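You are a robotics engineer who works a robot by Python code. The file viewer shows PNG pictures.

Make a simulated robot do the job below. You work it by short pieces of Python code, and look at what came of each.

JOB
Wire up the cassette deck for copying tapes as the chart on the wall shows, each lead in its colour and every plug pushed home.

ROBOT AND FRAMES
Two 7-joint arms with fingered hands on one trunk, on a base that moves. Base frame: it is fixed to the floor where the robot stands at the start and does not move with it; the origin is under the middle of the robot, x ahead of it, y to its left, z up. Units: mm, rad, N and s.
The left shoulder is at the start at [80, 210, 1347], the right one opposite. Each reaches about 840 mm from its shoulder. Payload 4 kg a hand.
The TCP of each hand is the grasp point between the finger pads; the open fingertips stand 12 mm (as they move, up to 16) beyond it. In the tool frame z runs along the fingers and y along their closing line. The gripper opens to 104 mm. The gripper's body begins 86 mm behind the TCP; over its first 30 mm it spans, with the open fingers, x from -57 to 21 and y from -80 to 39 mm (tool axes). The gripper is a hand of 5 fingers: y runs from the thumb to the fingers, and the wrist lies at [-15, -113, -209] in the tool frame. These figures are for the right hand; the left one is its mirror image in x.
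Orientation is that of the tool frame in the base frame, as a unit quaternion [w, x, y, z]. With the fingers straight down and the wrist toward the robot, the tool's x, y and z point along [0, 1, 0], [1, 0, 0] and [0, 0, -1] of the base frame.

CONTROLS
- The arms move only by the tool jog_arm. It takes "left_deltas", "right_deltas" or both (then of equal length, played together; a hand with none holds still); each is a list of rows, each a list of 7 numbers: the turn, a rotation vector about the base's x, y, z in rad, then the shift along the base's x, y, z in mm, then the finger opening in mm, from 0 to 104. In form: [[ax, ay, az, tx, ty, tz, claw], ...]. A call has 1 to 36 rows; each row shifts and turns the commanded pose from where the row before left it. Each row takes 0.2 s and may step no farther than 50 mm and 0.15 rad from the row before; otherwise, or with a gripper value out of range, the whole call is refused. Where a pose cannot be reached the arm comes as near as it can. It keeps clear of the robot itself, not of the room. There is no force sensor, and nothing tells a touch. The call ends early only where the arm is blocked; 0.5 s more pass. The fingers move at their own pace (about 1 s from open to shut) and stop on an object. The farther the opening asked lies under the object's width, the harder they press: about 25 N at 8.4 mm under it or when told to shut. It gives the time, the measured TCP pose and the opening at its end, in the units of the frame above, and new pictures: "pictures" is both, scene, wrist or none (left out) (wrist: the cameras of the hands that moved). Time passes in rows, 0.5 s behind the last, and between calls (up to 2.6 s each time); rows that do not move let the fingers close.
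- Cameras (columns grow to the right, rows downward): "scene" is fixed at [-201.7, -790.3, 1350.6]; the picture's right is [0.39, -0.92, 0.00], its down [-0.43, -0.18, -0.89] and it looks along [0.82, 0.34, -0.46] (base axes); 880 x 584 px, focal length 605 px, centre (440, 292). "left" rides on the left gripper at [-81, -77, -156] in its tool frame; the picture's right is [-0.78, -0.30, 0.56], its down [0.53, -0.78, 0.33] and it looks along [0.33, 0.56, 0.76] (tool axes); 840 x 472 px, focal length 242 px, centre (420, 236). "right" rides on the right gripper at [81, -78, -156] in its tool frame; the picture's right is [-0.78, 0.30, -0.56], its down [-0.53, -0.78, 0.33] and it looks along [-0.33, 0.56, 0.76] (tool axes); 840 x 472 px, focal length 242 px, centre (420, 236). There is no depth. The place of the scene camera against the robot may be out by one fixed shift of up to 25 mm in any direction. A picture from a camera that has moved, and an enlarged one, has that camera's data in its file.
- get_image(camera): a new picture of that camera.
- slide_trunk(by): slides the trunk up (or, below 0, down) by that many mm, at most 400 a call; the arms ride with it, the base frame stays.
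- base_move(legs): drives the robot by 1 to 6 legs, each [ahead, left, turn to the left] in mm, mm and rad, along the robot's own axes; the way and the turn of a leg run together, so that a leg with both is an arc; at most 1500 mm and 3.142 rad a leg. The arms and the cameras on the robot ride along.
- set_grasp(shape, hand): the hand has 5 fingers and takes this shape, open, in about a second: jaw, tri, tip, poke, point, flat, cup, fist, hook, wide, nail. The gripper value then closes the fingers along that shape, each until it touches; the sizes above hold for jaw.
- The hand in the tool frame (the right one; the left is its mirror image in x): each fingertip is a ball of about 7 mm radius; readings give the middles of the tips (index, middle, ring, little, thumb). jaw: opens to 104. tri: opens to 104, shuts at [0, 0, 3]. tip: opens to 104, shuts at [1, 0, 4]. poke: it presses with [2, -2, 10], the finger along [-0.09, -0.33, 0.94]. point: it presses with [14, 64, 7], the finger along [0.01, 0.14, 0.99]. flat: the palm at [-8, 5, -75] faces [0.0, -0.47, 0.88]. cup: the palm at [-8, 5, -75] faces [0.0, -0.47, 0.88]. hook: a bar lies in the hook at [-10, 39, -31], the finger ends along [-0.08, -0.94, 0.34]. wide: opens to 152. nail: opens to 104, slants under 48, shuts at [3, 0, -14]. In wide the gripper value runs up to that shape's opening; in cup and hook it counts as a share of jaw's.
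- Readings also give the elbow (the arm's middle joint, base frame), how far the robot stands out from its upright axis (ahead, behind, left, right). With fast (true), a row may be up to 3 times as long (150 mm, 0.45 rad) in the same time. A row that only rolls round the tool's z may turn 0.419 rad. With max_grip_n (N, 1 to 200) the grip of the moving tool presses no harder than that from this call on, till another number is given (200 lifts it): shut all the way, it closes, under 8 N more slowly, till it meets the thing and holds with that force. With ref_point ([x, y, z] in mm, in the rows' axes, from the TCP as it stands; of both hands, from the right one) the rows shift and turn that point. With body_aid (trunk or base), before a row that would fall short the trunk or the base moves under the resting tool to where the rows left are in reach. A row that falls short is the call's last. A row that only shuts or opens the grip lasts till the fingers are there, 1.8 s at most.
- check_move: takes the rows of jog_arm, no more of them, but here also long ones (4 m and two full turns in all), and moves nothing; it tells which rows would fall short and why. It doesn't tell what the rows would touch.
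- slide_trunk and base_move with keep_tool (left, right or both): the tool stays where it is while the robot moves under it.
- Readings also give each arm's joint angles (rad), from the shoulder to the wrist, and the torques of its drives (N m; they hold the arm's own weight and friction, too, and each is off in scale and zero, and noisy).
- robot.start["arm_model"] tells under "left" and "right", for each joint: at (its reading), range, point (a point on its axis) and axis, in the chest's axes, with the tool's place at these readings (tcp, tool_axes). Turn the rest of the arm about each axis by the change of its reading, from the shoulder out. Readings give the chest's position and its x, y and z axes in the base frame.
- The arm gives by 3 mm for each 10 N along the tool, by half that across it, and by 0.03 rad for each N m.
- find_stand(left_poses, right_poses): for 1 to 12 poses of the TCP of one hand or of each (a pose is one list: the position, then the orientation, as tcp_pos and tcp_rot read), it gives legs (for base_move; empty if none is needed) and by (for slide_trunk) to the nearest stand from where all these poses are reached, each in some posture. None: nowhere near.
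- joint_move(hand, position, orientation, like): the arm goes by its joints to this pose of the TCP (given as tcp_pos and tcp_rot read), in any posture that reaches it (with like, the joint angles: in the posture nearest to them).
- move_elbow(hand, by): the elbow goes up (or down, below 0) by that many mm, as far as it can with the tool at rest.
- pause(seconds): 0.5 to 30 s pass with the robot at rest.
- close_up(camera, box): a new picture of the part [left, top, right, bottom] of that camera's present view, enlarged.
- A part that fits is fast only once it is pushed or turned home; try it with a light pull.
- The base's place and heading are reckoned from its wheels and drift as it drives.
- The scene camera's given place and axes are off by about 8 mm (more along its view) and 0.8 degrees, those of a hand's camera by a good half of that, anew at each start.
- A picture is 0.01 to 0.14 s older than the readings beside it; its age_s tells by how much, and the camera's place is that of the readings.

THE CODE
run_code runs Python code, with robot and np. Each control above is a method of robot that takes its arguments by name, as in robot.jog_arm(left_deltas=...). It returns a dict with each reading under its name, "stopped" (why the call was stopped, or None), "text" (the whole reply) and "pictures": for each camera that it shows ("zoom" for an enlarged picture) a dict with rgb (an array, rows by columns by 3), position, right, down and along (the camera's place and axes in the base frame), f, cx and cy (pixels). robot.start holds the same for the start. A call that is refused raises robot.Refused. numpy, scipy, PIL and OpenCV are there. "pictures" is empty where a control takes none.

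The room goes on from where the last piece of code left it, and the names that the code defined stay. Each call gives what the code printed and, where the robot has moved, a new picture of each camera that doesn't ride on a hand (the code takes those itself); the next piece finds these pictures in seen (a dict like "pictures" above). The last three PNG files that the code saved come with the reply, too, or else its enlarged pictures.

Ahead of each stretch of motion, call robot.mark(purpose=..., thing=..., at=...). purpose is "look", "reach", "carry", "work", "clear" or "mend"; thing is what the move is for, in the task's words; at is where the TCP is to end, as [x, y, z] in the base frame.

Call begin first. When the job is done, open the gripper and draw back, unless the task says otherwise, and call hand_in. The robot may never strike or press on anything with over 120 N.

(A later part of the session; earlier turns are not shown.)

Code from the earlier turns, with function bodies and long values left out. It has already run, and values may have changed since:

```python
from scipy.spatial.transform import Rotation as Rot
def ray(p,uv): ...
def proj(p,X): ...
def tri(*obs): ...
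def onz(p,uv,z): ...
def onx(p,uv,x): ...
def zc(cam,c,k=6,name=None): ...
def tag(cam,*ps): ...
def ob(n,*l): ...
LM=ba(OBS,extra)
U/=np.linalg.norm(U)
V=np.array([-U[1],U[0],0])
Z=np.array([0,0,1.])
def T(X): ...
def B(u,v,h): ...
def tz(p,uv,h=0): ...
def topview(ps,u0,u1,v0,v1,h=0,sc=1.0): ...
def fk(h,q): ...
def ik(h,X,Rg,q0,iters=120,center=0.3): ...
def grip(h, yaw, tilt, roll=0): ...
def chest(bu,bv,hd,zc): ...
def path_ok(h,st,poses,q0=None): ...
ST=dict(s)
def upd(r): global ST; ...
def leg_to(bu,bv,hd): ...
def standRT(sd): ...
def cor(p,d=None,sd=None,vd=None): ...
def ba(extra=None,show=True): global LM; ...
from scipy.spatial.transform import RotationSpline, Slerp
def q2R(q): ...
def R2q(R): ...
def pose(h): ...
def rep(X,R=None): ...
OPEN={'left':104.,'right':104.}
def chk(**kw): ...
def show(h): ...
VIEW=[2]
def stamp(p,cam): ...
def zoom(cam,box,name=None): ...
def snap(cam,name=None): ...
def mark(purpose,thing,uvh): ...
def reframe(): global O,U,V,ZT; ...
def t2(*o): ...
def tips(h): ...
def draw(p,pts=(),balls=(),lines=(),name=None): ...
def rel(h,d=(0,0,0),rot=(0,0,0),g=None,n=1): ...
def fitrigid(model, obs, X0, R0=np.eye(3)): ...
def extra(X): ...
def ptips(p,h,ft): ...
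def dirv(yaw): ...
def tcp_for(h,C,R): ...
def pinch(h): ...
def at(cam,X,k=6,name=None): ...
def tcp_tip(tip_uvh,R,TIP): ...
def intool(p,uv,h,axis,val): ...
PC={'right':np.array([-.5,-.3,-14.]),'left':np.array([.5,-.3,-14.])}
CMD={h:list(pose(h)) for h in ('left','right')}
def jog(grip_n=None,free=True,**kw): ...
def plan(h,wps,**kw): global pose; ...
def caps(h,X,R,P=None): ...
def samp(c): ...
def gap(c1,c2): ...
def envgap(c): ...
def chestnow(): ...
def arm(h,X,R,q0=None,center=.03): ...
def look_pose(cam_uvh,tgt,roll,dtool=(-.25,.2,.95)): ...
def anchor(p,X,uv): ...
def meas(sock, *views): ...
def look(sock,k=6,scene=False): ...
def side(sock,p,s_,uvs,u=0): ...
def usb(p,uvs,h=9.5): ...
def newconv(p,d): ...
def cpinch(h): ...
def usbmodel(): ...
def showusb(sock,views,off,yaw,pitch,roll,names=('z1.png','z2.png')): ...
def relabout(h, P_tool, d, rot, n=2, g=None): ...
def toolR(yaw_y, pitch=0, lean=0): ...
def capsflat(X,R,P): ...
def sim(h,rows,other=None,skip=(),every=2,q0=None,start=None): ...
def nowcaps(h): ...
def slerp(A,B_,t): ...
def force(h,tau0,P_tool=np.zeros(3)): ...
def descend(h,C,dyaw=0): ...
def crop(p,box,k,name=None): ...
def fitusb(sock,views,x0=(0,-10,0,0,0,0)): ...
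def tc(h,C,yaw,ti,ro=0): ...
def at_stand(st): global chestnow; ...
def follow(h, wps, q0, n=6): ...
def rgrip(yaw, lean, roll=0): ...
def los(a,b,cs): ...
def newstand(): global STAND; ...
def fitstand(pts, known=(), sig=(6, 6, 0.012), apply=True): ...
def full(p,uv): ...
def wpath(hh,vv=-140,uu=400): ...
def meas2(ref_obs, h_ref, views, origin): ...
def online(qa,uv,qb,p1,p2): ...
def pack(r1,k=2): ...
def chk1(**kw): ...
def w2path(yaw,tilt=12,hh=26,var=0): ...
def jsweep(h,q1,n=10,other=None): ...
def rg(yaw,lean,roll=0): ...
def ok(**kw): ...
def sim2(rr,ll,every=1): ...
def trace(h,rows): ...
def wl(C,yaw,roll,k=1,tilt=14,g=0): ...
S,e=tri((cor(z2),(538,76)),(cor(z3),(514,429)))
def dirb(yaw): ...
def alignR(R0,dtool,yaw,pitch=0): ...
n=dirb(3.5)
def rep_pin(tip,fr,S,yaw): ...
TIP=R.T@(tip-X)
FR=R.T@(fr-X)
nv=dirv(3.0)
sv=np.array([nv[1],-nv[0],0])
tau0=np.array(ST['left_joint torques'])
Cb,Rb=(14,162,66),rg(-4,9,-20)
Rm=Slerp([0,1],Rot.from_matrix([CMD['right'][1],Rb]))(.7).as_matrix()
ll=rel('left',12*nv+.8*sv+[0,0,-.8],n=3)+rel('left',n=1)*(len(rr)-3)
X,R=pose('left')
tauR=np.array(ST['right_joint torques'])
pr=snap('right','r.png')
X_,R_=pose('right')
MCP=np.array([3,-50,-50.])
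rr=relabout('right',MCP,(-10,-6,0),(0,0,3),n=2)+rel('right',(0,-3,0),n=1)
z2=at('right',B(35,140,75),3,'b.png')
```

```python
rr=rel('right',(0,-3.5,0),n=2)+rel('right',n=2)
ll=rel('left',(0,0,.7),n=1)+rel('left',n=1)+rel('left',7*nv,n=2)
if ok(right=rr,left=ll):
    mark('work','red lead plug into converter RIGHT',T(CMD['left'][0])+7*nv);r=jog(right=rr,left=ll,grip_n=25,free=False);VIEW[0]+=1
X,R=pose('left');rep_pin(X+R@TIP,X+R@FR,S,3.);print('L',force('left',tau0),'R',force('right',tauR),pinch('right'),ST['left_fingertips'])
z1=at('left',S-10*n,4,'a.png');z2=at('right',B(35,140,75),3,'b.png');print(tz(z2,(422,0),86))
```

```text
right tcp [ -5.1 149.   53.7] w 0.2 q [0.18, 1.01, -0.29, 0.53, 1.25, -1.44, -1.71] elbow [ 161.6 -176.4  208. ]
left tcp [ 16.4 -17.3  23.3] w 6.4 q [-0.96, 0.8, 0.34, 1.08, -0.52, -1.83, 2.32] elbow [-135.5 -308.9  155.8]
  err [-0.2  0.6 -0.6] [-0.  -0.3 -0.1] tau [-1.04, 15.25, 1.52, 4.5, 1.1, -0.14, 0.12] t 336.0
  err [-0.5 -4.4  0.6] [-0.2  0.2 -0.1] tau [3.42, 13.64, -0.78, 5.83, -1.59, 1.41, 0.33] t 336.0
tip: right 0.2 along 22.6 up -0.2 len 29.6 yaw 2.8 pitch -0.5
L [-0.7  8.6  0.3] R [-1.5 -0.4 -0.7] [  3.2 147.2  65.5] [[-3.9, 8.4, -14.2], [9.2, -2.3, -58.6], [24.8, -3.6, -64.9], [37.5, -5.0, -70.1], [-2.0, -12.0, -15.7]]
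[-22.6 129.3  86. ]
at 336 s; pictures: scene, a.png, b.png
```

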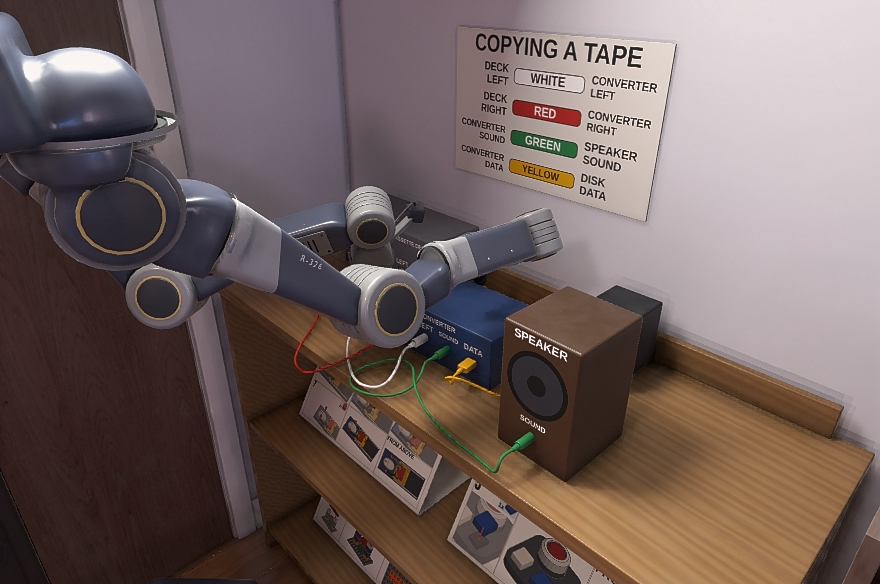

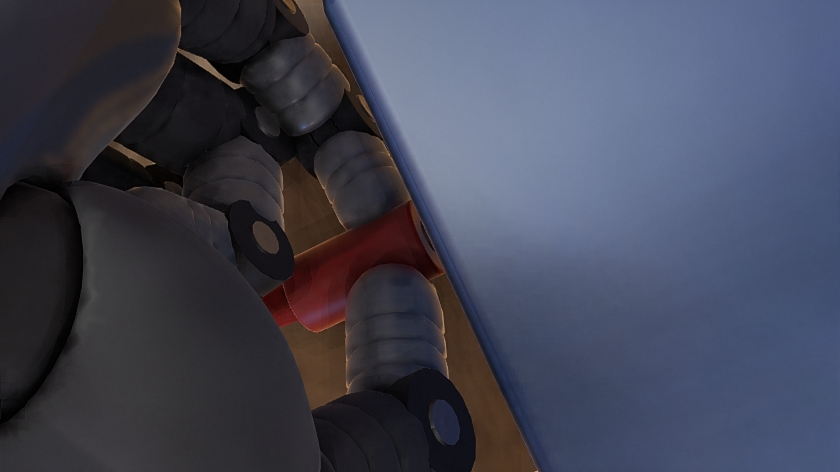

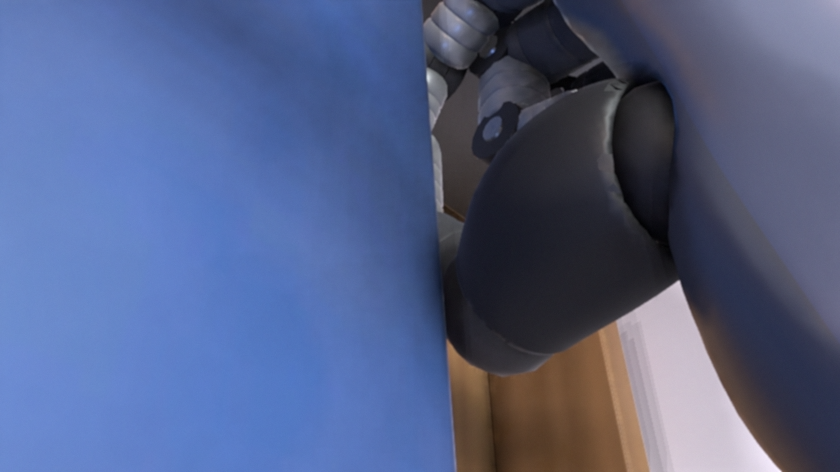

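```python
rr=rel('right',(0,-3,0),n=1)+rel('right',n=2)
ll=rel('left',n=1)+rel('left',7*nv,n=2)
if ok(right=rr,left=ll):
    mark('work','red lead plug into converter RIGHT',T(CMD['left'][0])+7*nv);r=jog(right=rr,left=ll,free=False);VIEW[0]+=1
X,R=pose('left');rep_pin(X+R@TIP,X+R@FR,S,3.);print('L',force('left',tau0),'R',force('right',tauR),pinch('right'),ST['left_fingertips'])
z1=at('left',S-10*n,4,'a.png');z2=at('right',B(35,140,75),3,'b.png');print(tz(z2,(422,0),86))
```

```text
right tcp [ -5.1 146.6  54. ] w 0.2 q [0.19, 1.0, -0.29, 0.55, 1.25, -1.44, -1.7] elbow [ 161.8 -176.5  200.3]
left tcp [16.4 -9.7 22.6] w 6.4 q [-0.95, 0.81, 0.34, 1.05, -0.53, -1.82, 2.32] elbow [-133.4 -305.8  162.3]
  err [-0.2  1.1 -0.3] [-0.1 -0.1  0.4] tau [-0.67, 13.71, 1.26, 4.36, 1.09, -0.89, 0.25] t 337.1
  err [-0.2 -3.8 -0.1] [-0.3  0.2  0. ] tau [2.99, 13.95, -0.65, 5.88, -1.43, 1.42, 0.27] t 337.1
tip: right 0.4 along 30.2 up -0.9 len 29.6 yaw 2.9 pitch -0.6
L [-0.1  8.2  0.5] R [-0.7 -3.9 -0.5] [  3.2 144.8  65.7] [[-3.9, 8.4, -14.2], [9.2, -2.3, -58.6], [24.8, -3.6, -64.9], [37.5, -5.0, -70.1], [-2.0, -12.0, -15.7]]
[-23.  129.2  86. ]
at 339 s; pictures: scene, a.png, b.png
```

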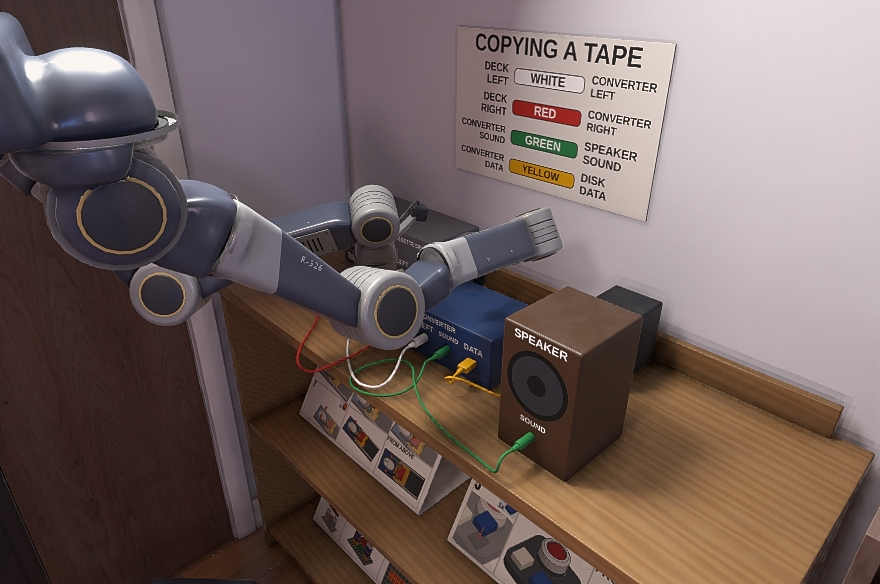

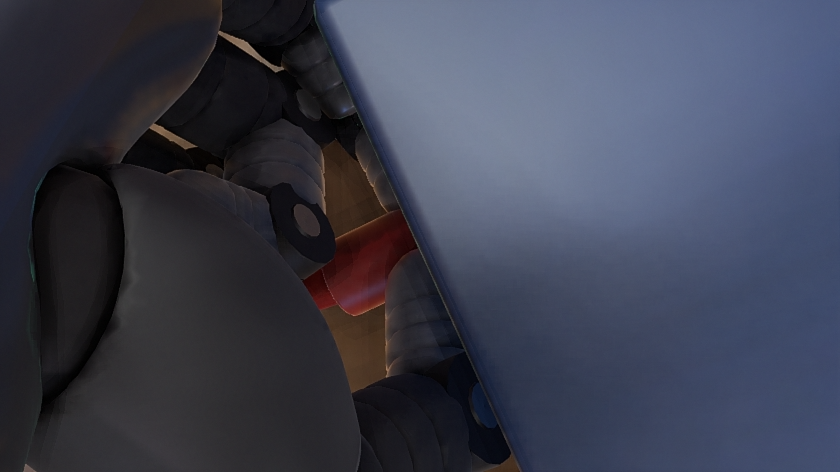

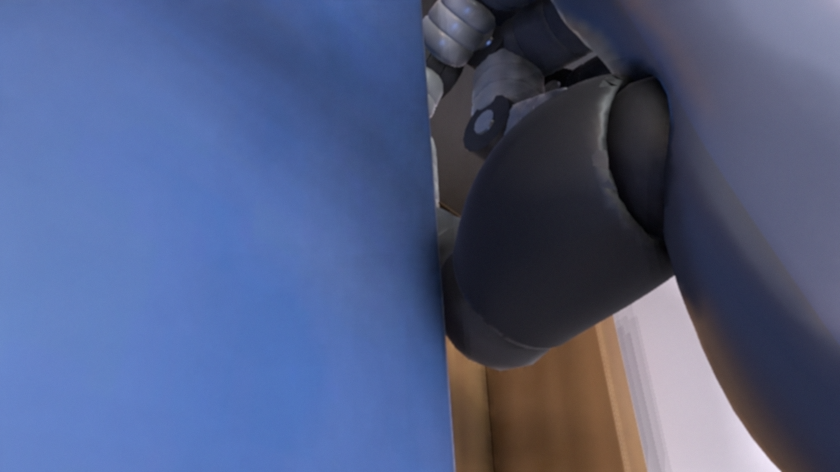

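```python
rr=rel('right',(0,-1.5,0),n=1)+rel('right',n=1)
ll=rel('left',4.5*nv,n=2)
if ok(right=rr,left=ll):
    mark('work','red lead plug into converter RIGHT',T(CMD['left'][0])+4.5*nv);r=jog(right=rr,left=ll,free=False);VIEW[0]+=1
X,R=pose('left');rep_pin(X+R@TIP,X+R@FR,S,3.);print('L',force('left',tau0),'R',force('right',tauR),pinch('right'),ST['left_fingertips'])
z1=at('left',S-10*n,4,'a.png');z2=at('right',B(35,140,75),3,'b.png');print(tz(z2,(422,0),86))
```

```text
right tcp [ -3.8 145.3  55. ] w 0.2 q [0.19, 1.0, -0.29, 0.56, 1.25, -1.45, -1.7] elbow [ 163.8 -181.5  206.8]
left tcp [16.2 -4.9 21.8] w 6.3 q [-0.94, 0.82, 0.34, 1.03, -0.53, -1.81, 2.31] elbow [-133.2 -304.1  162.8]
  err [1.1 1.4 0.7] [-0.2 -0.1  0.6] tau [-0.97, 13.53, 1.03, 3.62, 1.1, -1.75, 0.39] t 342.1
  err [-0.1 -3.5 -0.9] [-0.3  0.2  0. ] tau [3.87, 14.83, -0.91, 6.26, -1.78, 2.25, 0.39] t 342.1
tip: right 0.5 along 35.0 up -1.7 len 29.6 yaw 2.9 pitch -0.6
L [ 0.7 12.   0.2] R [-0.1 -7.5  0.3] [  4.5 143.6  66.7] [[-3.9, 8.4, -14.2], [9.2, -2.3, -58.6], [24.8, -3.6, -64.9], [37.5, -5.0, -70.1], [-2.0, -12.0, -15.7]]
[-23.1 128.9  86. ]
at 344 s; pictures: scene, a.png, b.png
```

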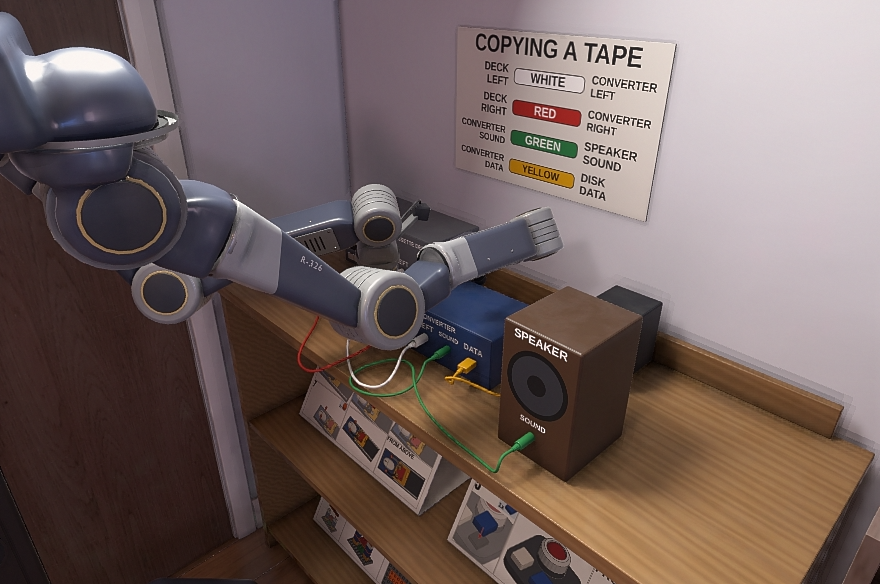

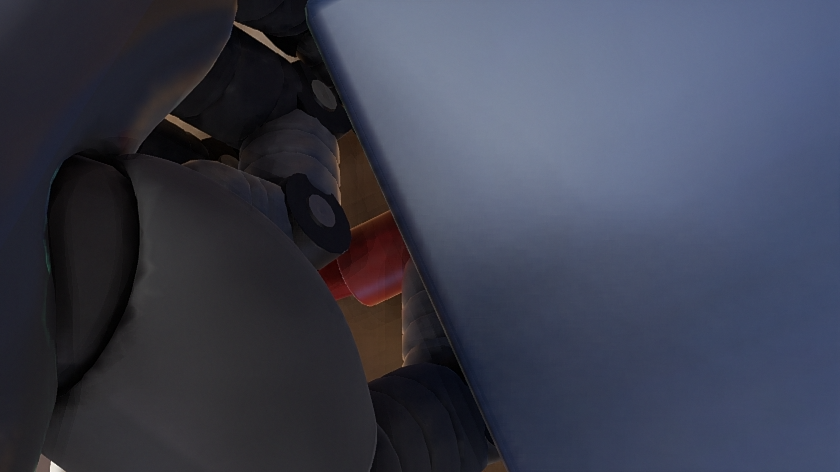

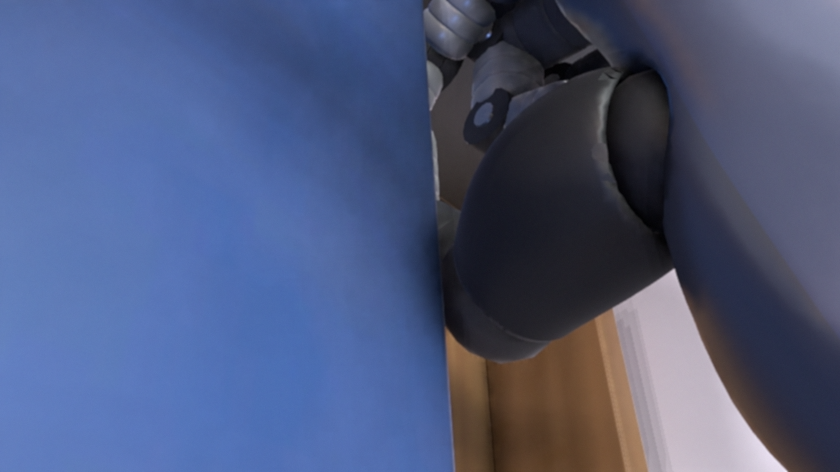

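```python
pl=snap('left','l.png');z1=zc('left',(412,285),6,'a.png');z3=zc('left',(460,375),4,'b.png')
```

```text
at 347 s; pictures: l.png, a.png, b.png
```

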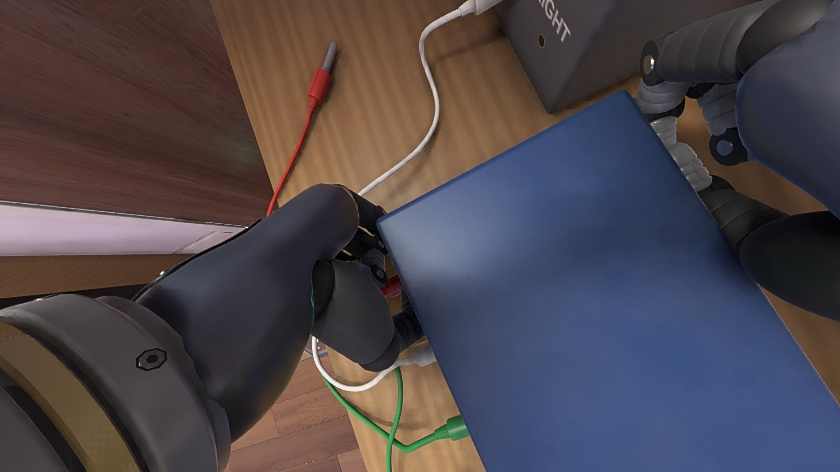

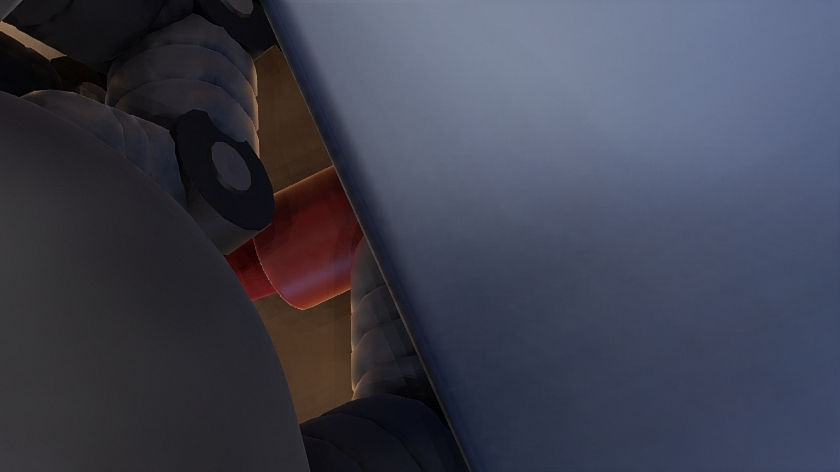

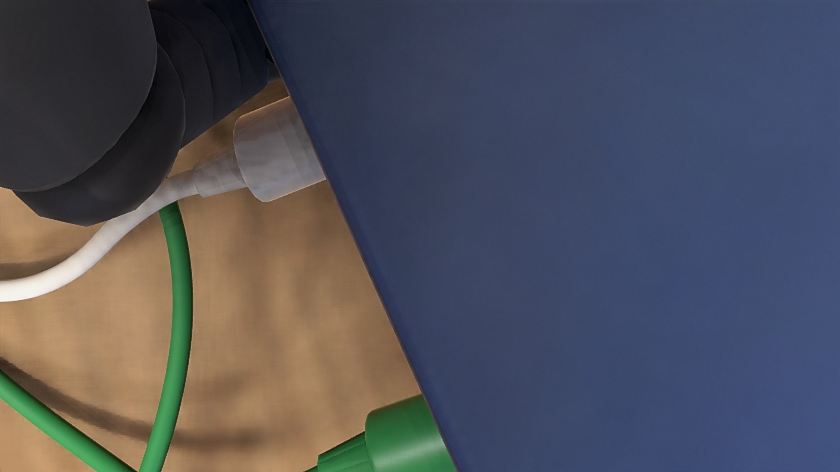

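```python
def rear_dist(p,rim,e1,e2,h=37):
    # distance (on plane h) of the rim point from the occluding edge line
    a=tz(p,e1,h);b=tz(p,e2,h);d=(b-a)/np.linalg.norm(b-a);x=tz(p,rim,h)-a;return abs(x[0]*d[1]-x[1]*d[0]),tz(p,rim,h)
print('red',rear_dist(z1,(262,267),(262,0),(470,470)),rear_dist(z1,(299,309),(262,0),(470,470)))
print('white',rear_dist(z3,(238,164),(247,0),(457,470)),rear_dist(z3,(264,201),(247,0),(457,470)),rear_dist(z3,(237,119),(247,0),(457,470)))
print('green',rear_dist(z3,(369,412),(247,0),(457,470)))
```

```text
red (np.float64(13.501296832449398), array([ 15., -25.,  37.])) (np.float64(11.314005030092007), array([ 21.3, -22.5,  37. ]))
white (np.float64(13.49842315357138), array([ 64.8, -22.5,  37. ])) (np.float64(11.851407420721957), array([ 71.8, -20.5,  37. ])) (np.float64(10.394630025278024), array([ 57.7, -19.8,  37. ]))
green (np.float64(9.760391834065079), array([108.4, -16.5,  37. ]))
at 347 s; pictures: none, as the robot has not moved
```

```python
rr=rel('right',(0,-1.2,0),n=1)+rel('right',n=1)
ll=rel('left',3.5*nv+[0,0,.6],n=2)
if ok(right=rr,left=ll):
    mark('work','red lead plug into converter RIGHT',T(CMD['left'][0])+3.5*nv);r=jog(right=rr,left=ll,free=False);VIEW[0]+=1
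X,R=pose('left');rep_pin(X+R@TIP,X+R@FR,S,3.);print('L',force('left',tau0),'R',force('right',tauR),pinch('right'))
z1=zc('left',(412,285),6,'a.png');z3=zc('left',(460,375),4,'b.png')
```

```text
right tcp [ -6.4 144.   54.4] w 0.2 q [0.19, 1.01, -0.29, 0.55, 1.25, -1.45, -1.7] elbow [ 162.4 -181.7  206.2]
left tcp [16.3 -3.1 23.5] w 6.4 q [-0.93, 0.83, 0.34, 1.02, -0.53, -1.8, 2.31] elbow [-133.9 -300.1  163.5]
  err [-1.5  1.2  0.1] [-0.2 -0.   0.8] tau [-1.82, 11.92, 0.51, 3.83, 1.04, -1.87, 0.51] t 350.4
  err [ 0.2 -5.2  0.2] [-0.4  0.3 -0. ] tau [5.38, 16.12, -0.81, 6.34, -2.1, 3.28, 0.44] t 350.4
tip: right 0.7 along 36.8 up -0.1 len 29.6 yaw 2.9 pitch -0.7
L [ 1.8 17.  -0.8] R [-1.8 -8.  -1.4] [  1.9 142.3  66.1]
at 350 s; pictures: scene, a.png, b.png
```

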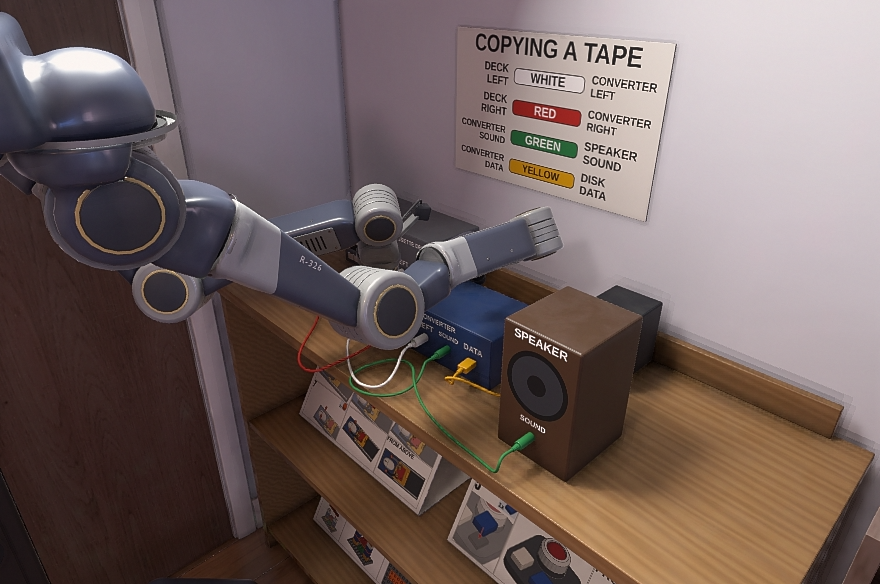

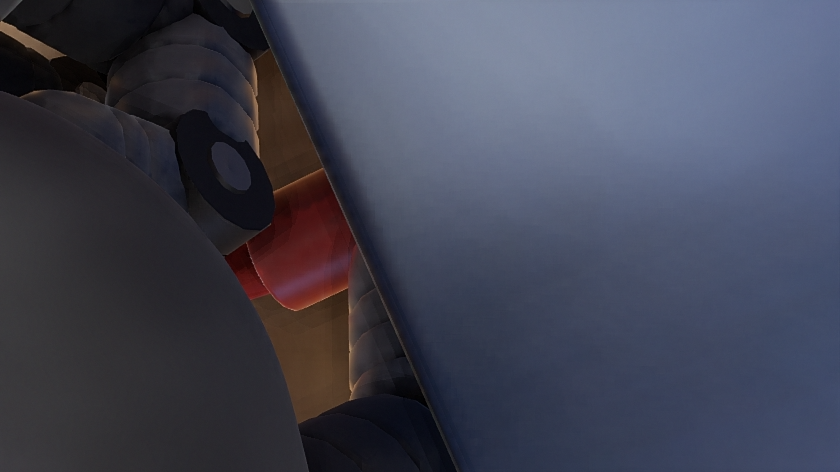

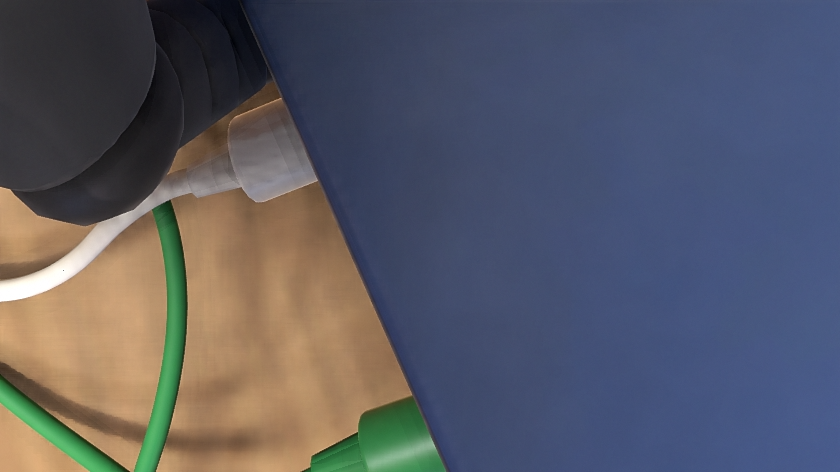

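```python
print('red',rear_dist(z1,(255,268),(252,0),(457,470)),'white',rear_dist(z3,(232,165),(240,0),(446,470)))
rr=rel('right',(0,7,0),n=3)
ll=rel('left',-8.5*nv,n=3)
if ok(right=rr,left=ll):
    mark('work','red lead plug (light pull)',T(CMD['left'][0])-8.5*nv);r=jog(right=rr,left=ll,free=False);VIEW[0]+=1
X,R=pose('left');rep_pin(X+R@TIP,X+R@FR,S,3.);print('L',force('left',tau0),'R',force('right',tauR),pinch('right'))
z1=zc('left',(412,285),6,'a.png');z3=zc('left',(460,375),4,'b.png')
```

```text
red (np.float64(13.17374834607133), array([ 15.3, -23.7,  37. ])) white (np.float64(13.342333697330234), array([ 65.4, -21.3,  37. ]))
right tcp [ -5.5 149.4  53.8] w 0.2 q [0.18, 1.01, -0.29, 0.55, 1.25, -1.44, -1.7] elbow [ 162.9 -177.3  205.8]
left tcp [16.2 -6.4 24.2] w 6.2 q [-0.94, 0.81, 0.34, 1.05, -0.53, -1.81, 2.32] elbow [-135.6 -302.9  160.2]
  err [-0.6 -0.4 -0.5] [ 0.  -0.  -0.1] tau [-0.41, 16.07, 1.7, 4.31, 1.1, -0.09, 0.03] t 352.2
  err [-0.4 -0.   0.9] [-0.1 -0.1  0.1] tau [-0.62, 12.15, -1.17, 4.45, 0.02, -0.56, -0.02] t 352.2
tip: right 0.3 along 33.5 up 0.8 len 29.6 yaw 3.0 pitch -0.4
L [ 0.4 -2.6  1.1] R [-0.4 -0.2  0.1] [  2.8 147.5  65.5]
at 353 s; pictures: scene, a.png, b.png
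```

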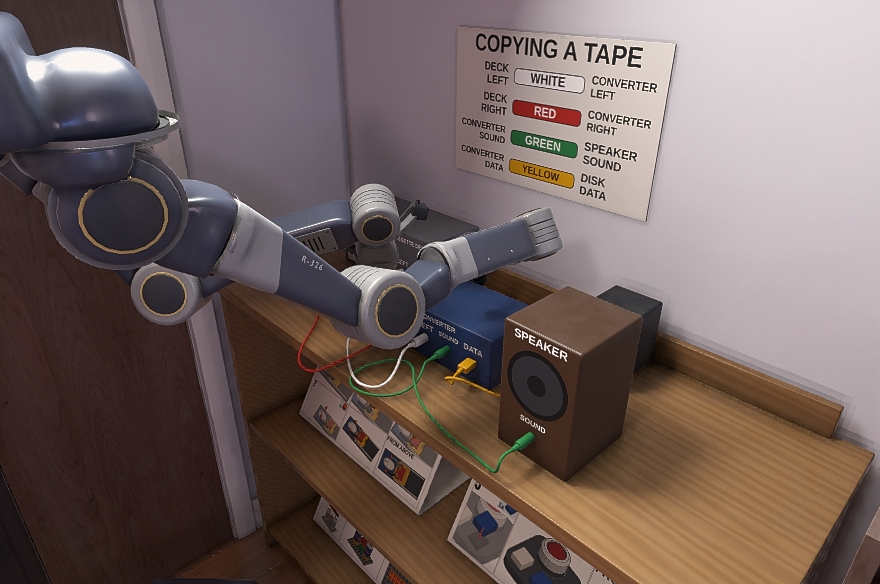

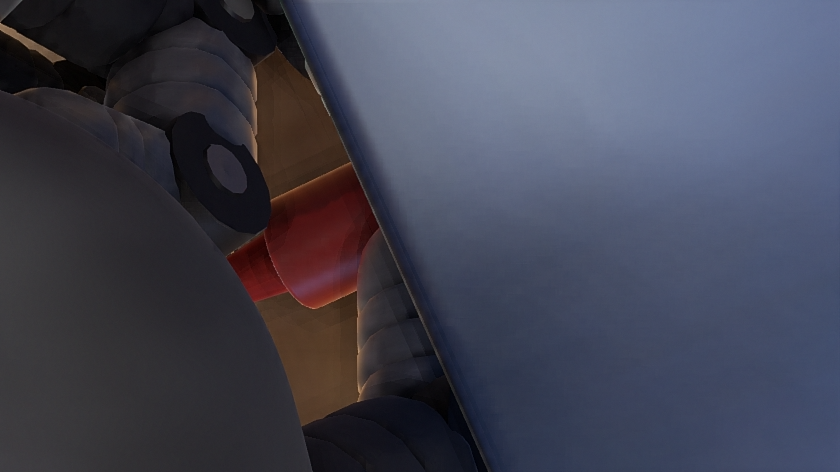

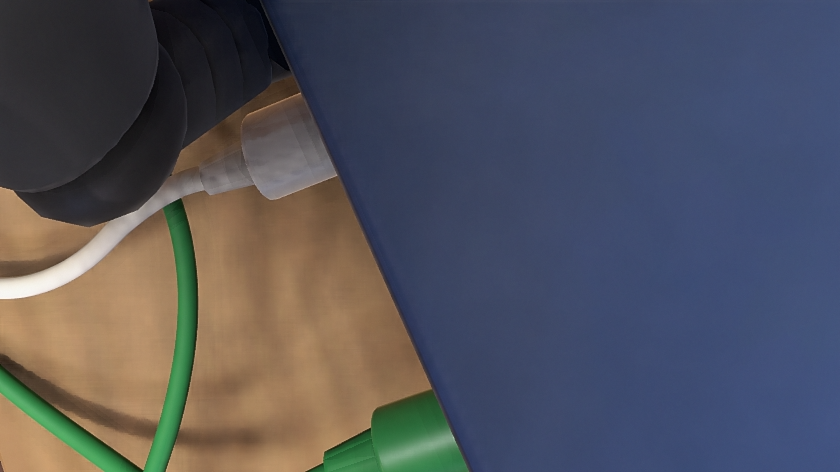

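```python
print('red',rear_dist(z1,(274,267),(280,0),(486,470)),'white',rear_dist(z3,(247,162),(261,0),(469,470)))
pl=snap('left','l.png');z1=zc('left',(325,85),5,'a.png')
for C_,R_,nm in [((-190,-30,5),grip('right',46,14),'pick'),((-170,0,70),grip('right',30,14,10),'mid'),((-97,75,39),grip('right',0,14,25),'pre'),((-97,121,39),grip('right',0,14,25),'home'),((-97,121,39),grip('right',0,20,25),'home20')]:
    X_=B(*tcp_for('right',C_,R_));best=None
    for q0 in ([.2,1,-.3,.6,1.2,-1.4,-1.7],[1,.8,-.4,1.1,.5,-1.8,-2.3],[1,.5,-.2,1.3,.5,-1.8,2.3],[.5,.5,0,1.3,0,-1.5,0]):
        q,e,m,P=arm('right',X_,R_,q0=np.array(q0),center=.02)
        if e<.01: print(nm,q.round(2),round(m,2),{k:round(v) for k,v in envgap(caps('right',X_,R_,P)).items() if v<30},T(P[3]),T(P[5]));break
    else: print(nm,'no',e)
```

```text
red (np.float64(14.125493299137666), array([ 16.1, -25.7,  37. ])) white (np.float64(14.135206163443131), array([ 66.1, -22.9,  37. ]))
pick [-0.7  0.6 -0.3  1.2 -0.5 -1.6  1.8] 0.36 {'table': -34} [  25.9 -304.1  115.5] [-222.  -151.7  191. ]
mid [-0.7  0.7 -0.1  1.2 -0.4 -1.9  1.8] 0.15 {'table': 29} [  -0.3 -270.   143.5] [-204.9  -91.1  272.2]
pre [-0.1  0.9 -0.8  1.   0.3 -1.8  2.5] 0.26 {'table': -6, 'conv': -4} [ 102.4 -180.9  190. ] [-117.8   13.6  253.9]
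home [-0.2  1.1 -0.8  0.8  0.4 -1.6  2.4] 0.39 {'table': -6, 'deck': -10, 'conv': -4} [  83.1 -161.3  219.6] [-117.9   59.7  253.8]
home20 [-0.2  1.  -0.8  0.9  0.3 -1.6  2.5] 0.4 {'table': -7, 'deck': -10, 'conv': -3} [  89.6 -169.9  205.7] [-121.    40.6  247.1]
at 356 s; pictures: l.png, a.png
```

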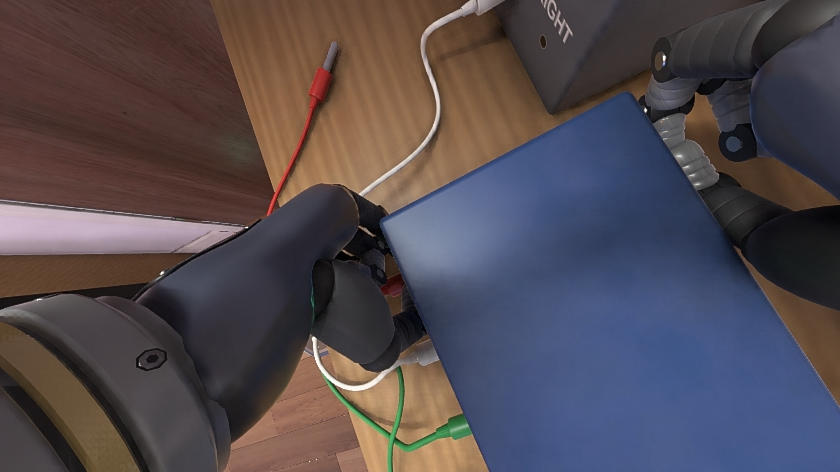

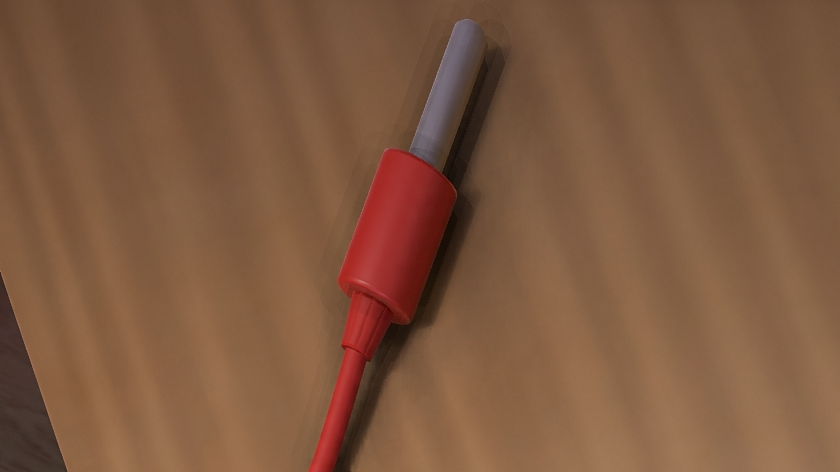

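```python
r1p=[tz(z1,uv,h) for uv,h in [((470,22),6),((421,169),7.5),((373,304),7.5),((356,354),6)]];print(np.round(r1p,1))
print('white cord',[tz(pl,uv,3).round().tolist() for uv in [(422,45),(435,110),(400,165),(365,192)]])
print('dR',T(LM['dR']),t2((pl,(543,42)),(z2 if False else pl,(543,42))) if False else '',tz(pl,(543,42),37))
def segd(a,b,c,d):
    t=np.linspace(0,1,40)[:,None];P=a+t*(b-a);e=d-c;s=np.clip((P-c)@e/(e@e),0,1);return np.linalg.norm(P-c-s[:,None]*e,axis=1).min()
Rh=grip('right',0,16,25);rposes=[]
for C_,R_,q0 in [((-190,-30,5),grip('right',46,14),[-.7,.6,-.3,1.2,-.5,-1.6,1.8]),((-190,-30,90),grip('right',46,14),[-.7,.6,-.3,1.2,-.5,-1.6,1.8]),((-150,20,70),grip('right',25,14,10),[-.7,.7,-.1,1.2,-.4,-1.9,1.8]),((-97,75,39),Rh,[-.1,.9,-.8,1,.3,-1.8,2.5]),((-97,121,39),Rh,[-.1,.9,-.8,1,.3,-1.8,2.5])]:
    X_=B(*tcp_for('right',C_,R_));q,e,m,P=arm('right',X_,R_,q0=np.array(q0),center=.02);rposes.append(caps('right',X_,R_,P))
X_=B(*tcp_for('right',(-97,87,39),Rh));f=lambda p:X_+Rh@np.array(p)
occ=[(f((3,-12,-15)),f((3,-37,-16)),10),(f((3,-37,-16)),f((3,-50,-50)),13),(f((3,-50,-50)),f((-5,-35,-100)),21),(B(-146.7,131,39.6),B(-146.7,95,39.6),8)]+caps('right',X_,Rh)[:2]+caps('right',X_,Rh)[4:]
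tg=[B(-97,130,39.5),B(-97,118,39.5),B(-97,108,39.5)]
cw=np.array([[-.78,-.30,.56],[.53,-.78,.33],[.33,.56,.76]])
def evalL(Xt,R_):
    X_=B(*Xt);c=X_+R_@np.array([-81,-77,-156.]);d=cw@(R_.T@(tg[0]-c));uv=np.array([420+242*d[0]/d[2],236+242*d[1]/d[2]])
    if d[2]<0 or not(30<uv[0]<800 and 30<uv[1]<440) or (uv[0]<490 and uv[1]>150): return None
    vis=min(segd(t,c,a,b)-r for t in tg for a,b,r in occ)
    if vis<2: return None
    q,e,m,P=arm('left',X_,R_,q0=np.array([-.2,.5,.1,1.6,-.1,-1.4,.4]),center=.02)
    if e>.01 or m<.15: return None
    cl=caps('left',X_,R_,P);eg=envgap(cl);g=min(gap(cl,x) for x in rposes)
    if min(eg.values())<25 or g<30: return None
    return dict(cam=T(c).round(),uv=uv.round(),vis=round(vis),g=round(g),eg=round(min(eg.values())),q=q.round(1),dist=round(np.linalg.norm(c-tg[0])),rot=round(np.degrees(Rot.from_matrix(R_@CMD['left'][1].T).magnitude())))
rng=np.random.default_rng(0);res=[]
import time;t0=time.time()
while time.time()-t0<40:
    y_,t_,r_=rng.uniform(-150,-30),rng.uniform(-30,60),rng.uniform(-60,30);R_=grip('left',y_,t_,r_)
    cam=np.array([rng.uniform(-420,-240),rng.uniform(-20,120),rng.uniform(120,300)]);Xt=T(B(*cam)-R_@np.array([-81,-77,-156.]))
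    if Xt[2]<50: continue
    o=evalL(Xt,R_)
    if o: res.append((o['dist']+o['rot']*1.5+max(0,cam[2]-200),(round(y_),round(t_),round(r_)),Xt.round(),o))
res.sort(key=lambda x:x[0]);print(len(res))
for x in res[:8]: print(x)
```

```text
[[-219.7    1.1    6. ]
 [-196.1  -18.2    7.5]
 [-176.4  -36.8    7.5]
 [-170.3  -44.2    6. ]]
white cord [[-173.0, 73.0, 3.0], [-112.0, 60.0, 3.0], [-81.0, 13.0, 3.0], [-72.0, -26.0, 3.0]]
dR [-95.8 130.8  40. ]  [-97.9 139.5  37. ]
0
at 356 s; pictures: none, as the robot has not moved
```

```python
from collections import Counter
cnt=Counter()
def evalL(Xt,R_):
    X_=B(*Xt);c=X_+R_@np.array([-81,-77,-156.]);d=cw@(R_.T@(tg[0]-c));uv=np.array([420+242*d[0]/d[2],236+242*d[1]/d[2]])
    if d[2]<0 or not(30<uv[0]<800 and 30<uv[1]<440) or (uv[0]<480 and uv[1]>160): cnt['fov']+=1;return None
    vis=min(segd(t,c,a,b)-r for t in tg[:2] for a,b,r in occ)
    if vis<0: cnt['vis']+=1;return None
    c0=caps('left',X_,R_)
    if min(envgap(c0).values())<15: cnt['env0']+=1;return None
    if min(gap(c0,x) for x in rposes[2:])<25: cnt['gap0']+=1;return None
    q,e,m,P=arm('left',X_,R_,q0=np.array([-.2,.5,.1,1.6,-.1,-1.4,.4]),center=.02)
    if e>.01 or m<.12: cnt['ik']+=1;return None
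    cl=caps('left',X_,R_,P);eg=envgap(cl);g=[round(gap(cl,x)) for x in rposes]
    if min(eg.values())<15: cnt['env']+=1;return None
    if min(g[2:])<25: cnt['gap']+=1;return None
    return dict(cam=T(c).round(),uv=uv.round(),vis=round(vis),g=g,eg=round(min(eg.values())),q=q.round(1),dist=round(np.linalg.norm(c-tg[0])),rot=round(np.degrees(Rot.from_matrix(R_@CMD['left'][1].T).magnitude())))
res=[];t0=time.time()
while time.time()-t0<45:
    y_,t_,r_=rng.uniform(-170,-30),rng.uniform(-40,60),rng.uniform(-60,40);R_=grip('left',y_,t_,r_)
    cam=np.array([rng.uniform(-440,-220),rng.uniform(-40,140),rng.uniform(120,330)]);Xt=T(B(*cam)-R_@np.array([-81,-77,-156.]))
    if Xt[2]<40: continue
    o=evalL(Xt,R_)
    if o: res.append((round(o['dist']+o['rot']*1.5+max(0,cam[2]-200)+2*max(0,30-min(o['g']))),(round(y_),round(t_),round(r_)),Xt.round(),o))
res.sort(key=lambda x:x[0]);print(len(res),cnt)
for x in res[:10]: print(x)
```

```text
1282 Counter({'fov': 38333, 'env0': 10149, 'vis': 3588, 'ik': 633, 'gap0': 407, 'env': 203, 'gap': 43})
(462, (-58, 54, -18), array([-372.,  152.,   69.]), {'cam': array([-375.,    8.,  196.]), 'uv': array([781., 428.]), 'vis': 3, 'g': [64, 72, 122, 181, 187], 'eg': 17, 'q': array([ 0.1,  0.4,  0.3,  1.3,  0.9, -0.7, -0.2]), 'dist': 341, 'rot': 81})
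(463, (-33, 44, 37), array([-326.,   30.,   59.]), {'cam': array([-385.,    9.,  240.]), 'uv': array([614., 361.]), 'vis': 5, 'g': [33, 56, 104, 168, 175], 'eg': 16, 'q': array([-0.1,  0.3,  0.5,  1.7,  0.2, -1.6,  1.1]), 'dist': 371, 'rot': 35})
(467, (-47, 54, 8), array([-347.,   81.,   58.]), {'cam': array([-368.,  -13.,  224.]), 'uv': array([653., 392.]), 'vis': 1, 'g': [53, 49, 106, 172, 180], 'eg': 15, 'q': array([-0. ,  0.2,  0.4,  1.7,  0.5, -1. ,  0.6]), 'dist': 358, 'rot': 57})
(469, (-67, 36, 13), array([-308.,   70.,   52.]), {'cam': array([-317.,   27.,  239.]), 'uv': array([650., 248.]), 'vis': 5, 'g': [22, 37, 54, 119, 121], 'eg': 16, 'q': array([ 0. ,  0.5,  0.4,  1.5,  0.3, -1.4,  0.4]), 'dist': 314, 'rot': 67})
(470, (-38, 56, 24), array([-340.,   87.,   62.]), {'cam': array([-387.,   17.,  235.]), 'uv': array([592., 421.]), 'vis': 5, 'g': [38, 62, 112, 177, 180], 'eg': 17, 'q': array([-0.1,  0.3,  0.5,  1.6,  0.3, -1.2,  1. ]), 'dist': 368, 'rot': 45})
(470, (-45, 41, 23), array([-355.,   80.,   57.]), {'cam': array([-382.,   48.,  244.]), 'uv': array([673., 383.]), 'vis': 9, 'g': [30, 60, 107, 186, 184], 'eg': 17, 'q': array([ 0. ,  0.5,  0.5,  1.5,  0.2, -1.5,  0.7]), 'dist': 360, 'rot': 44})
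(472, (-60, 42, 25), array([-306.,   34.,   57.]), {'cam': array([-345.,   14.,  244.]), 'uv': array([624., 254.]), 'vis': 4, 'g': [32, 45, 84, 147, 151], 'eg': 17, 'q': array([-0. ,  0.4,  0.4,  1.6,  0.4, -1.6,  0.6]), 'dist': 342, 'rot': 57})
(473, (-66, 33, -11), array([-370.,   95.,   61.]), {'cam': array([-343.,  -11.,  219.]), 'uv': array([784., 278.]), 'vis': 0, 'g': [41, 28, 82, 146, 156], 'eg': 30, 'q': array([ 0.1,  0.3,  0.3,  1.6,  0.5, -1.1,  0.1]), 'dist': 335, 'rot': 77})
(473, (-85, 16, 1), array([-350.,   82.,   44.]), {'cam': array([-309.,   13.,  219.]), 'uv': array([729., 113.]), 'vis': 2, 'g': [28, 21, 52, 110, 116], 'eg': 17, 'q': array([ 0.1,  0.5,  0.2,  1.5,  0.3, -1.4, -0.1]), 'dist': 301, 'rot': 90})
(474, (-56, 56, 20), array([-296.,   46.,   61.]), {'cam': array([-355.,  -16.,  233.]), 'uv': array([579., 298.]), 'vis': 1, 'g': [34, 37, 84, 148, 156], 'eg': 17, 'q': array([-0.1,  0.2,  0.5,  1.7,  0.6, -1.3,  0.7]), 'dist': 354, 'rot': 58})
at 356 s; pictures: none, as the robot has not moved
```

```python
Rh=grip('right',0,22,25)
X_=B(*tcp_for('right',(-97,87,39),Rh));f=lambda p:X_+Rh@np.array(p)
occ=[(f((3,-12,-15)),f((3,-37,-16)),10),(f((3,-37,-16)),f((3,-50,-50)),13),(f((3,-50,-50)),f((-5,-35,-100)),21),(B(-146.7,131,39.6),B(-146.7,95,39.6),8)]+caps('right',X_,Rh)[:2]+caps('right',X_,Rh)[4:]
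print('own cam',T(f((81,-78,-156))))
rposes=[]
for C_,R_,q0 in [((-190,-30,5),grip('right',46,22),[-.7,.6,-.3,1.2,-.5,-1.6,1.8]),((-190,-30,70),grip('right',46,22),[-.7,.6,-.3,1.2,-.5,-1.6,1.8]),((-150,20,70),grip('right',25,22,10),[-.7,.7,-.1,1.2,-.4,-1.9,1.8]),((-97,75,39),Rh,[-.1,.9,-.8,1,.3,-1.8,2.5]),((-97,121,39),Rh,[-.1,.9,-.8,1,.3,-1.8,2.5])]:
    X_=B(*tcp_for('right',C_,R_));q,e,m,P=arm('right',X_,R_,q0=np.array(q0),center=.02);rposes.append(caps('right',X_,R_,P));print(q.round(2),round(m,2),round(e,3))
res=[];t0=time.time()
while time.time()-t0<50:
    y_,t_,r_=rng.uniform(-100,-30),rng.uniform(15,65),rng.uniform(-35,30);R_=grip('left',y_,t_,r_)
    cam=np.array([rng.uniform(-440,-290),rng.uniform(-30,80),rng.uniform(170,270)]);Xt=T(B(*cam)-R_@np.array([-81,-77,-156.]))
    if Xt[2]<55: continue
    o=evalL(Xt,R_)
    if o and o['eg']>=26 and min(o['g'])>=38 and o['vis']>=3: res.append((round(o['dist']+o['rot']*.7+1.5*(cam[2]-200)-3*min(o['vis'],8)),(round(y_),round(t_),round(r_)),Xt.round(),o))
res.sort(key=lambda x:x[0]);print(len(res))
for x in res[:6]: print(x)
```

```text
own cam [-95.7 109.4 217.4]
[-0.7  0.5 -0.3  1.3 -0.6 -1.6  1.9] 0.45 0.0
[-0.7  0.6 -0.3  1.4 -0.6 -1.7  1.7] 0.29 0.0
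[-0.7  0.7 -0.1  1.3 -0.5 -1.8  1.9] 0.23 0.0
[-0.1  0.9 -0.8  1.1  0.2 -1.7  2.6] 0.29 0.0
[-0.2  1.  -0.8  0.9  0.3 -1.6  2.5] 0.41 0.0
579
(415, (-65, 34, -7), array([-374.,  104.,   59.]), {'cam': array([-351.,    7.,  223.]), 'uv': array([794., 296.]), 'vis': 3, 'g': [57, 64, 99, 148, 151], 'eg': 27, 'q': array([ 0.1,  0.4,  0.3,  1.5,  0.4, -1.1,  0.1]), 'dist': 337, 'rot': 74})
(415, (-73, 22, 5), array([-359.,   74.,   57.]), {'cam': array([-323.,   20.,  237.]), 'uv': array([763., 187.]), 'vis': 5, 'g': [38, 55, 68, 121, 121], 'eg': 28, 'q': array([ 0.1,  0.5,  0.3,  1.5,  0.2, -1.5,  0.1]), 'dist': 320, 'rot': 77})
(419, (-80, 19, 7), array([-354.,   72.,   57.]), {'cam': array([-320.,   21.,  238.]), 'uv': array([724., 145.]), 'vis': 5, 'g': [39, 53, 65, 119, 118], 'eg': 28, 'q': array([ 0.1,  0.6,  0.3,  1.5,  0.2, -1.5, -0. ]), 'dist': 318, 'rot': 84})
(419, (-61, 43, -7), array([-382.,  142.,   68.]), {'cam': array([-377.,   33.,  226.]), 'uv': array([792., 398.]), 'vis': 7, 'g': [58, 86, 124, 177, 175], 'eg': 26, 'q': array([ 0.1,  0.5,  0.4,  1.4,  0.5, -1. ,  0.1]), 'dist': 350, 'rot': 73})
(421, (-69, 25, 2), array([-355.,   64.,   57.]), {'cam': array([-322.,    1.,  236.]), 'uv': array([749., 206.]), 'vis': 3, 'g': [44, 40, 70, 119, 123], 'eg': 27, 'q': array([ 0.1,  0.4,  0.3,  1.6,  0.2, -1.4,  0.2]), 'dist': 325, 'rot': 74})
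(422, (-77, 21, -4), array([-377.,   93.,   61.]), {'cam': array([-338.,   12.,  231.]), 'uv': array([794., 181.]), 'vis': 4, 'g': [49, 57, 84, 135, 136], 'eg': 34, 'q': array([ 0.1,  0.5,  0.3,  1.5,  0.3, -1.3, -0.1]), 'dist': 329, 'rot': 84})
at 356 s; pictures: none, as the robot has not moved
```

```python
for h in CMD: CMD[h]=[x.copy() for x in pose(h)]
RL=CMD['left'][1];PL=T(CMD['left'][0]);upL=-RL[:,2];upL=np.array([upL@U,upL@V,upL[2]]);print(PL,upL)
Rlo=grip('left',-72,24,0);Clo=np.array([-368,78,62])
sl=Slerp([0,1],Rot.from_matrix([RL,Rlo]))
l0=rel('left',(-1.2,0,-.3),g=20,n=1)+rel('left',g=20,n=1)
sav=[x.copy() for x in CMD['left']];CMD['left'][0]=CMD['left'][0]-1.2*U-.3*Z;OPEN['left']=20
l1=l0+plan('left',[(PL-22*nv+[-1.2,0,2],RL,20,.3),(PL-30*nv+32*upL,RL,22,.45),((-70,-35,115),sl(.22).as_matrix(),22),((-250,30,110),sl(.7).as_matrix(),22),(Clo,Rlo,22)],v=42,n=21)
CMD['left']=sav;OPEN['left']=0
d=r1p[0]-r1p[2];yaw1=np.degrees(np.arctan2(-d[0],d[1]));C1=r1p[1]-14.5*dirv(yaw1);print(yaw1,C1)
Rp=grip('right',yaw1,22);RR=CMD['right'][1];sr=Slerp([0,1],Rot.from_matrix([RR,Rp]))
def wr(C,R_,g=25,k=1): return (tcp_for('right',C,R_),R_,g,k)
r1=plan('right',[wr((10,154,112),sr(.0).as_matrix(),2,.35),wr((20,135,140),sr(.1).as_matrix(),10),wr((-30,60,145),sr(.42).as_matrix(),25),wr((-130,-5,115),sr(.78).as_matrix()),wr((C1[0]+4,C1[1]-4,62),Rp),wr((C1[0],C1[1],30),Rp,25,.5)],v=42,w=.145)
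print(len(l1),len(r1))
N=max(len(l1),len(r1));l1=l1+[[0,0,0,0,0,0,22.]]*(N-len(l1));r1=r1+[[0,0,0,0,0,0,25.]]*(N-len(r1))
sim2(r1,l1);print(ok(right=r1,left=l1))
for (Xl,Rl,gl),(Xr,Rr,gr) in zip(trace('left',l1),trace('right',r1)):
    print(T(Xl+Rl@PC['left']),round(gl),'|',T(Xr+Rr@PC['right']),round(gr),T(Xr+Rr@np.array([81,-78,-156])))
```

```text
[16.2 -6.4 24.2] [-0.4 -0.2  0.9]
48.83374950985658 [-185.2  -27.7    7.5]
23 22
arm gaps [33, 33, 32, 33, 44, 44, 26, 8, -5, -13, -19, -25, -29, -30, -28, -25, -25, -22, -28, -27, -24, -13, -11] {'rtable': -11, 'rdeck': 24, 'rconv': 0, 'rspk': 41, 'ltable': -6, 'ldeck': 34, 'lconv': -3} {'left': [-0.4, 0.7, 1.0, 1.6, 0.0, -1.4, -0.3], 'right': [-0.6, 0.5, -0.4, 1.4, -0.5, -1.6, 1.8]}
True
[12.5 -7.  38.5] 20 | [  4.1 149.5  72. ] 0 [115.4  44.5 166.4]
[12.5 -7.  38.5] 20 | [  6.4 151.9  85. ] 0 [117.8  47.  179.4]
[ 13.9 -12.4  38.6] 20 | [  8.6 153.3  99.4] 1 [119.9  48.4 193.8]
[ 14.7 -21.5  39.4] 20 | [ 10.5 153.5 115.1] 2 [119.8  46.7 209.8]
[ 13.7 -29.1  40.8] 20 | [ 17.4 140.7 136. ] 8 [114.7  24.3 232.3]
[ 11.  -36.   47.6] 21 | [ 21.  128.2 141.2] 12 [105.2   3.8 239.9]
[  5.8 -42.4  60.4] 22 | [ 16.6 113.9 142.7] 16 [ 86.9 -16.5 244.6]
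[ -4.5 -45.9  76. ] 22 | [  6.3  97.9 143.9] 20 [ 62.1 -36.6 249.3]
[-25.  -44.7 100. ] 22 | [ -7.4  81.7 144.6] 23 [ 33.6 -54.8 254.2]
[-50.8 -40.5 122. ] 22 | [-22.2  66.9 144.9] 25 [  4.  -69.4 259.1]
[-75.7 -35.7 129.7] 22 | [-36.5  54.7 144.8] 25 [-24.7 -79.4 263.9]
[-99.9 -29.7 129.5] 22 | [-52.6  42.6 142.5] 25 [-54.8 -87.2 266.8]
[-125.4  -21.8  129.1] 22 | [-70.5  30.6 138.2] 25 [-85.8 -93.  267.8]
[-151.6  -12.5  128.5] 22 | [-89.1  18.8 132.3] 25 [-116.4  -96.6  267.3]
[-178.2   -2.3  127.7] 22 | [-107.6    7.8  125.2] 25 [-145.6  -97.9  265.6]
[-205.     8.3  126.7] 22 | [-125.    -2.2  117.5] 25 [-172.2  -96.5  263. ]
[-231.4   18.7  125.4] 22 | [-141.9  -11.5  108. ] 25 [-196.6  -93.2  258.5]
[-257.3   28.5  123.8] 22 | [-160.2  -21.3   93.8] 25 [-220.6  -89.4  248.8]
[-282.8   38.2  118.4] 22 | [-175.1  -29.    76.7] 25 [-239.3  -82.6  235.9]
[-308.1   48.1  108.8] 22 | [-181.6  -31.8   59.1] 25 [-247.3  -72.9  221.2]
[-333.4   58.1   96.3] 22 | [-184.2  -29.6   39.5] 25 [-249.9  -70.7  201.7]
[-358.6   68.3   82.3] 22 | [-185.2  -27.7   30. ] 25 [-250.9  -68.8  192.2]
[-369.9   73.    75.8] 22 | [-185.2  -27.7   30. ] 25 [-250.9  -68.8  192.2]
at 358 s; pictures: scene
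```

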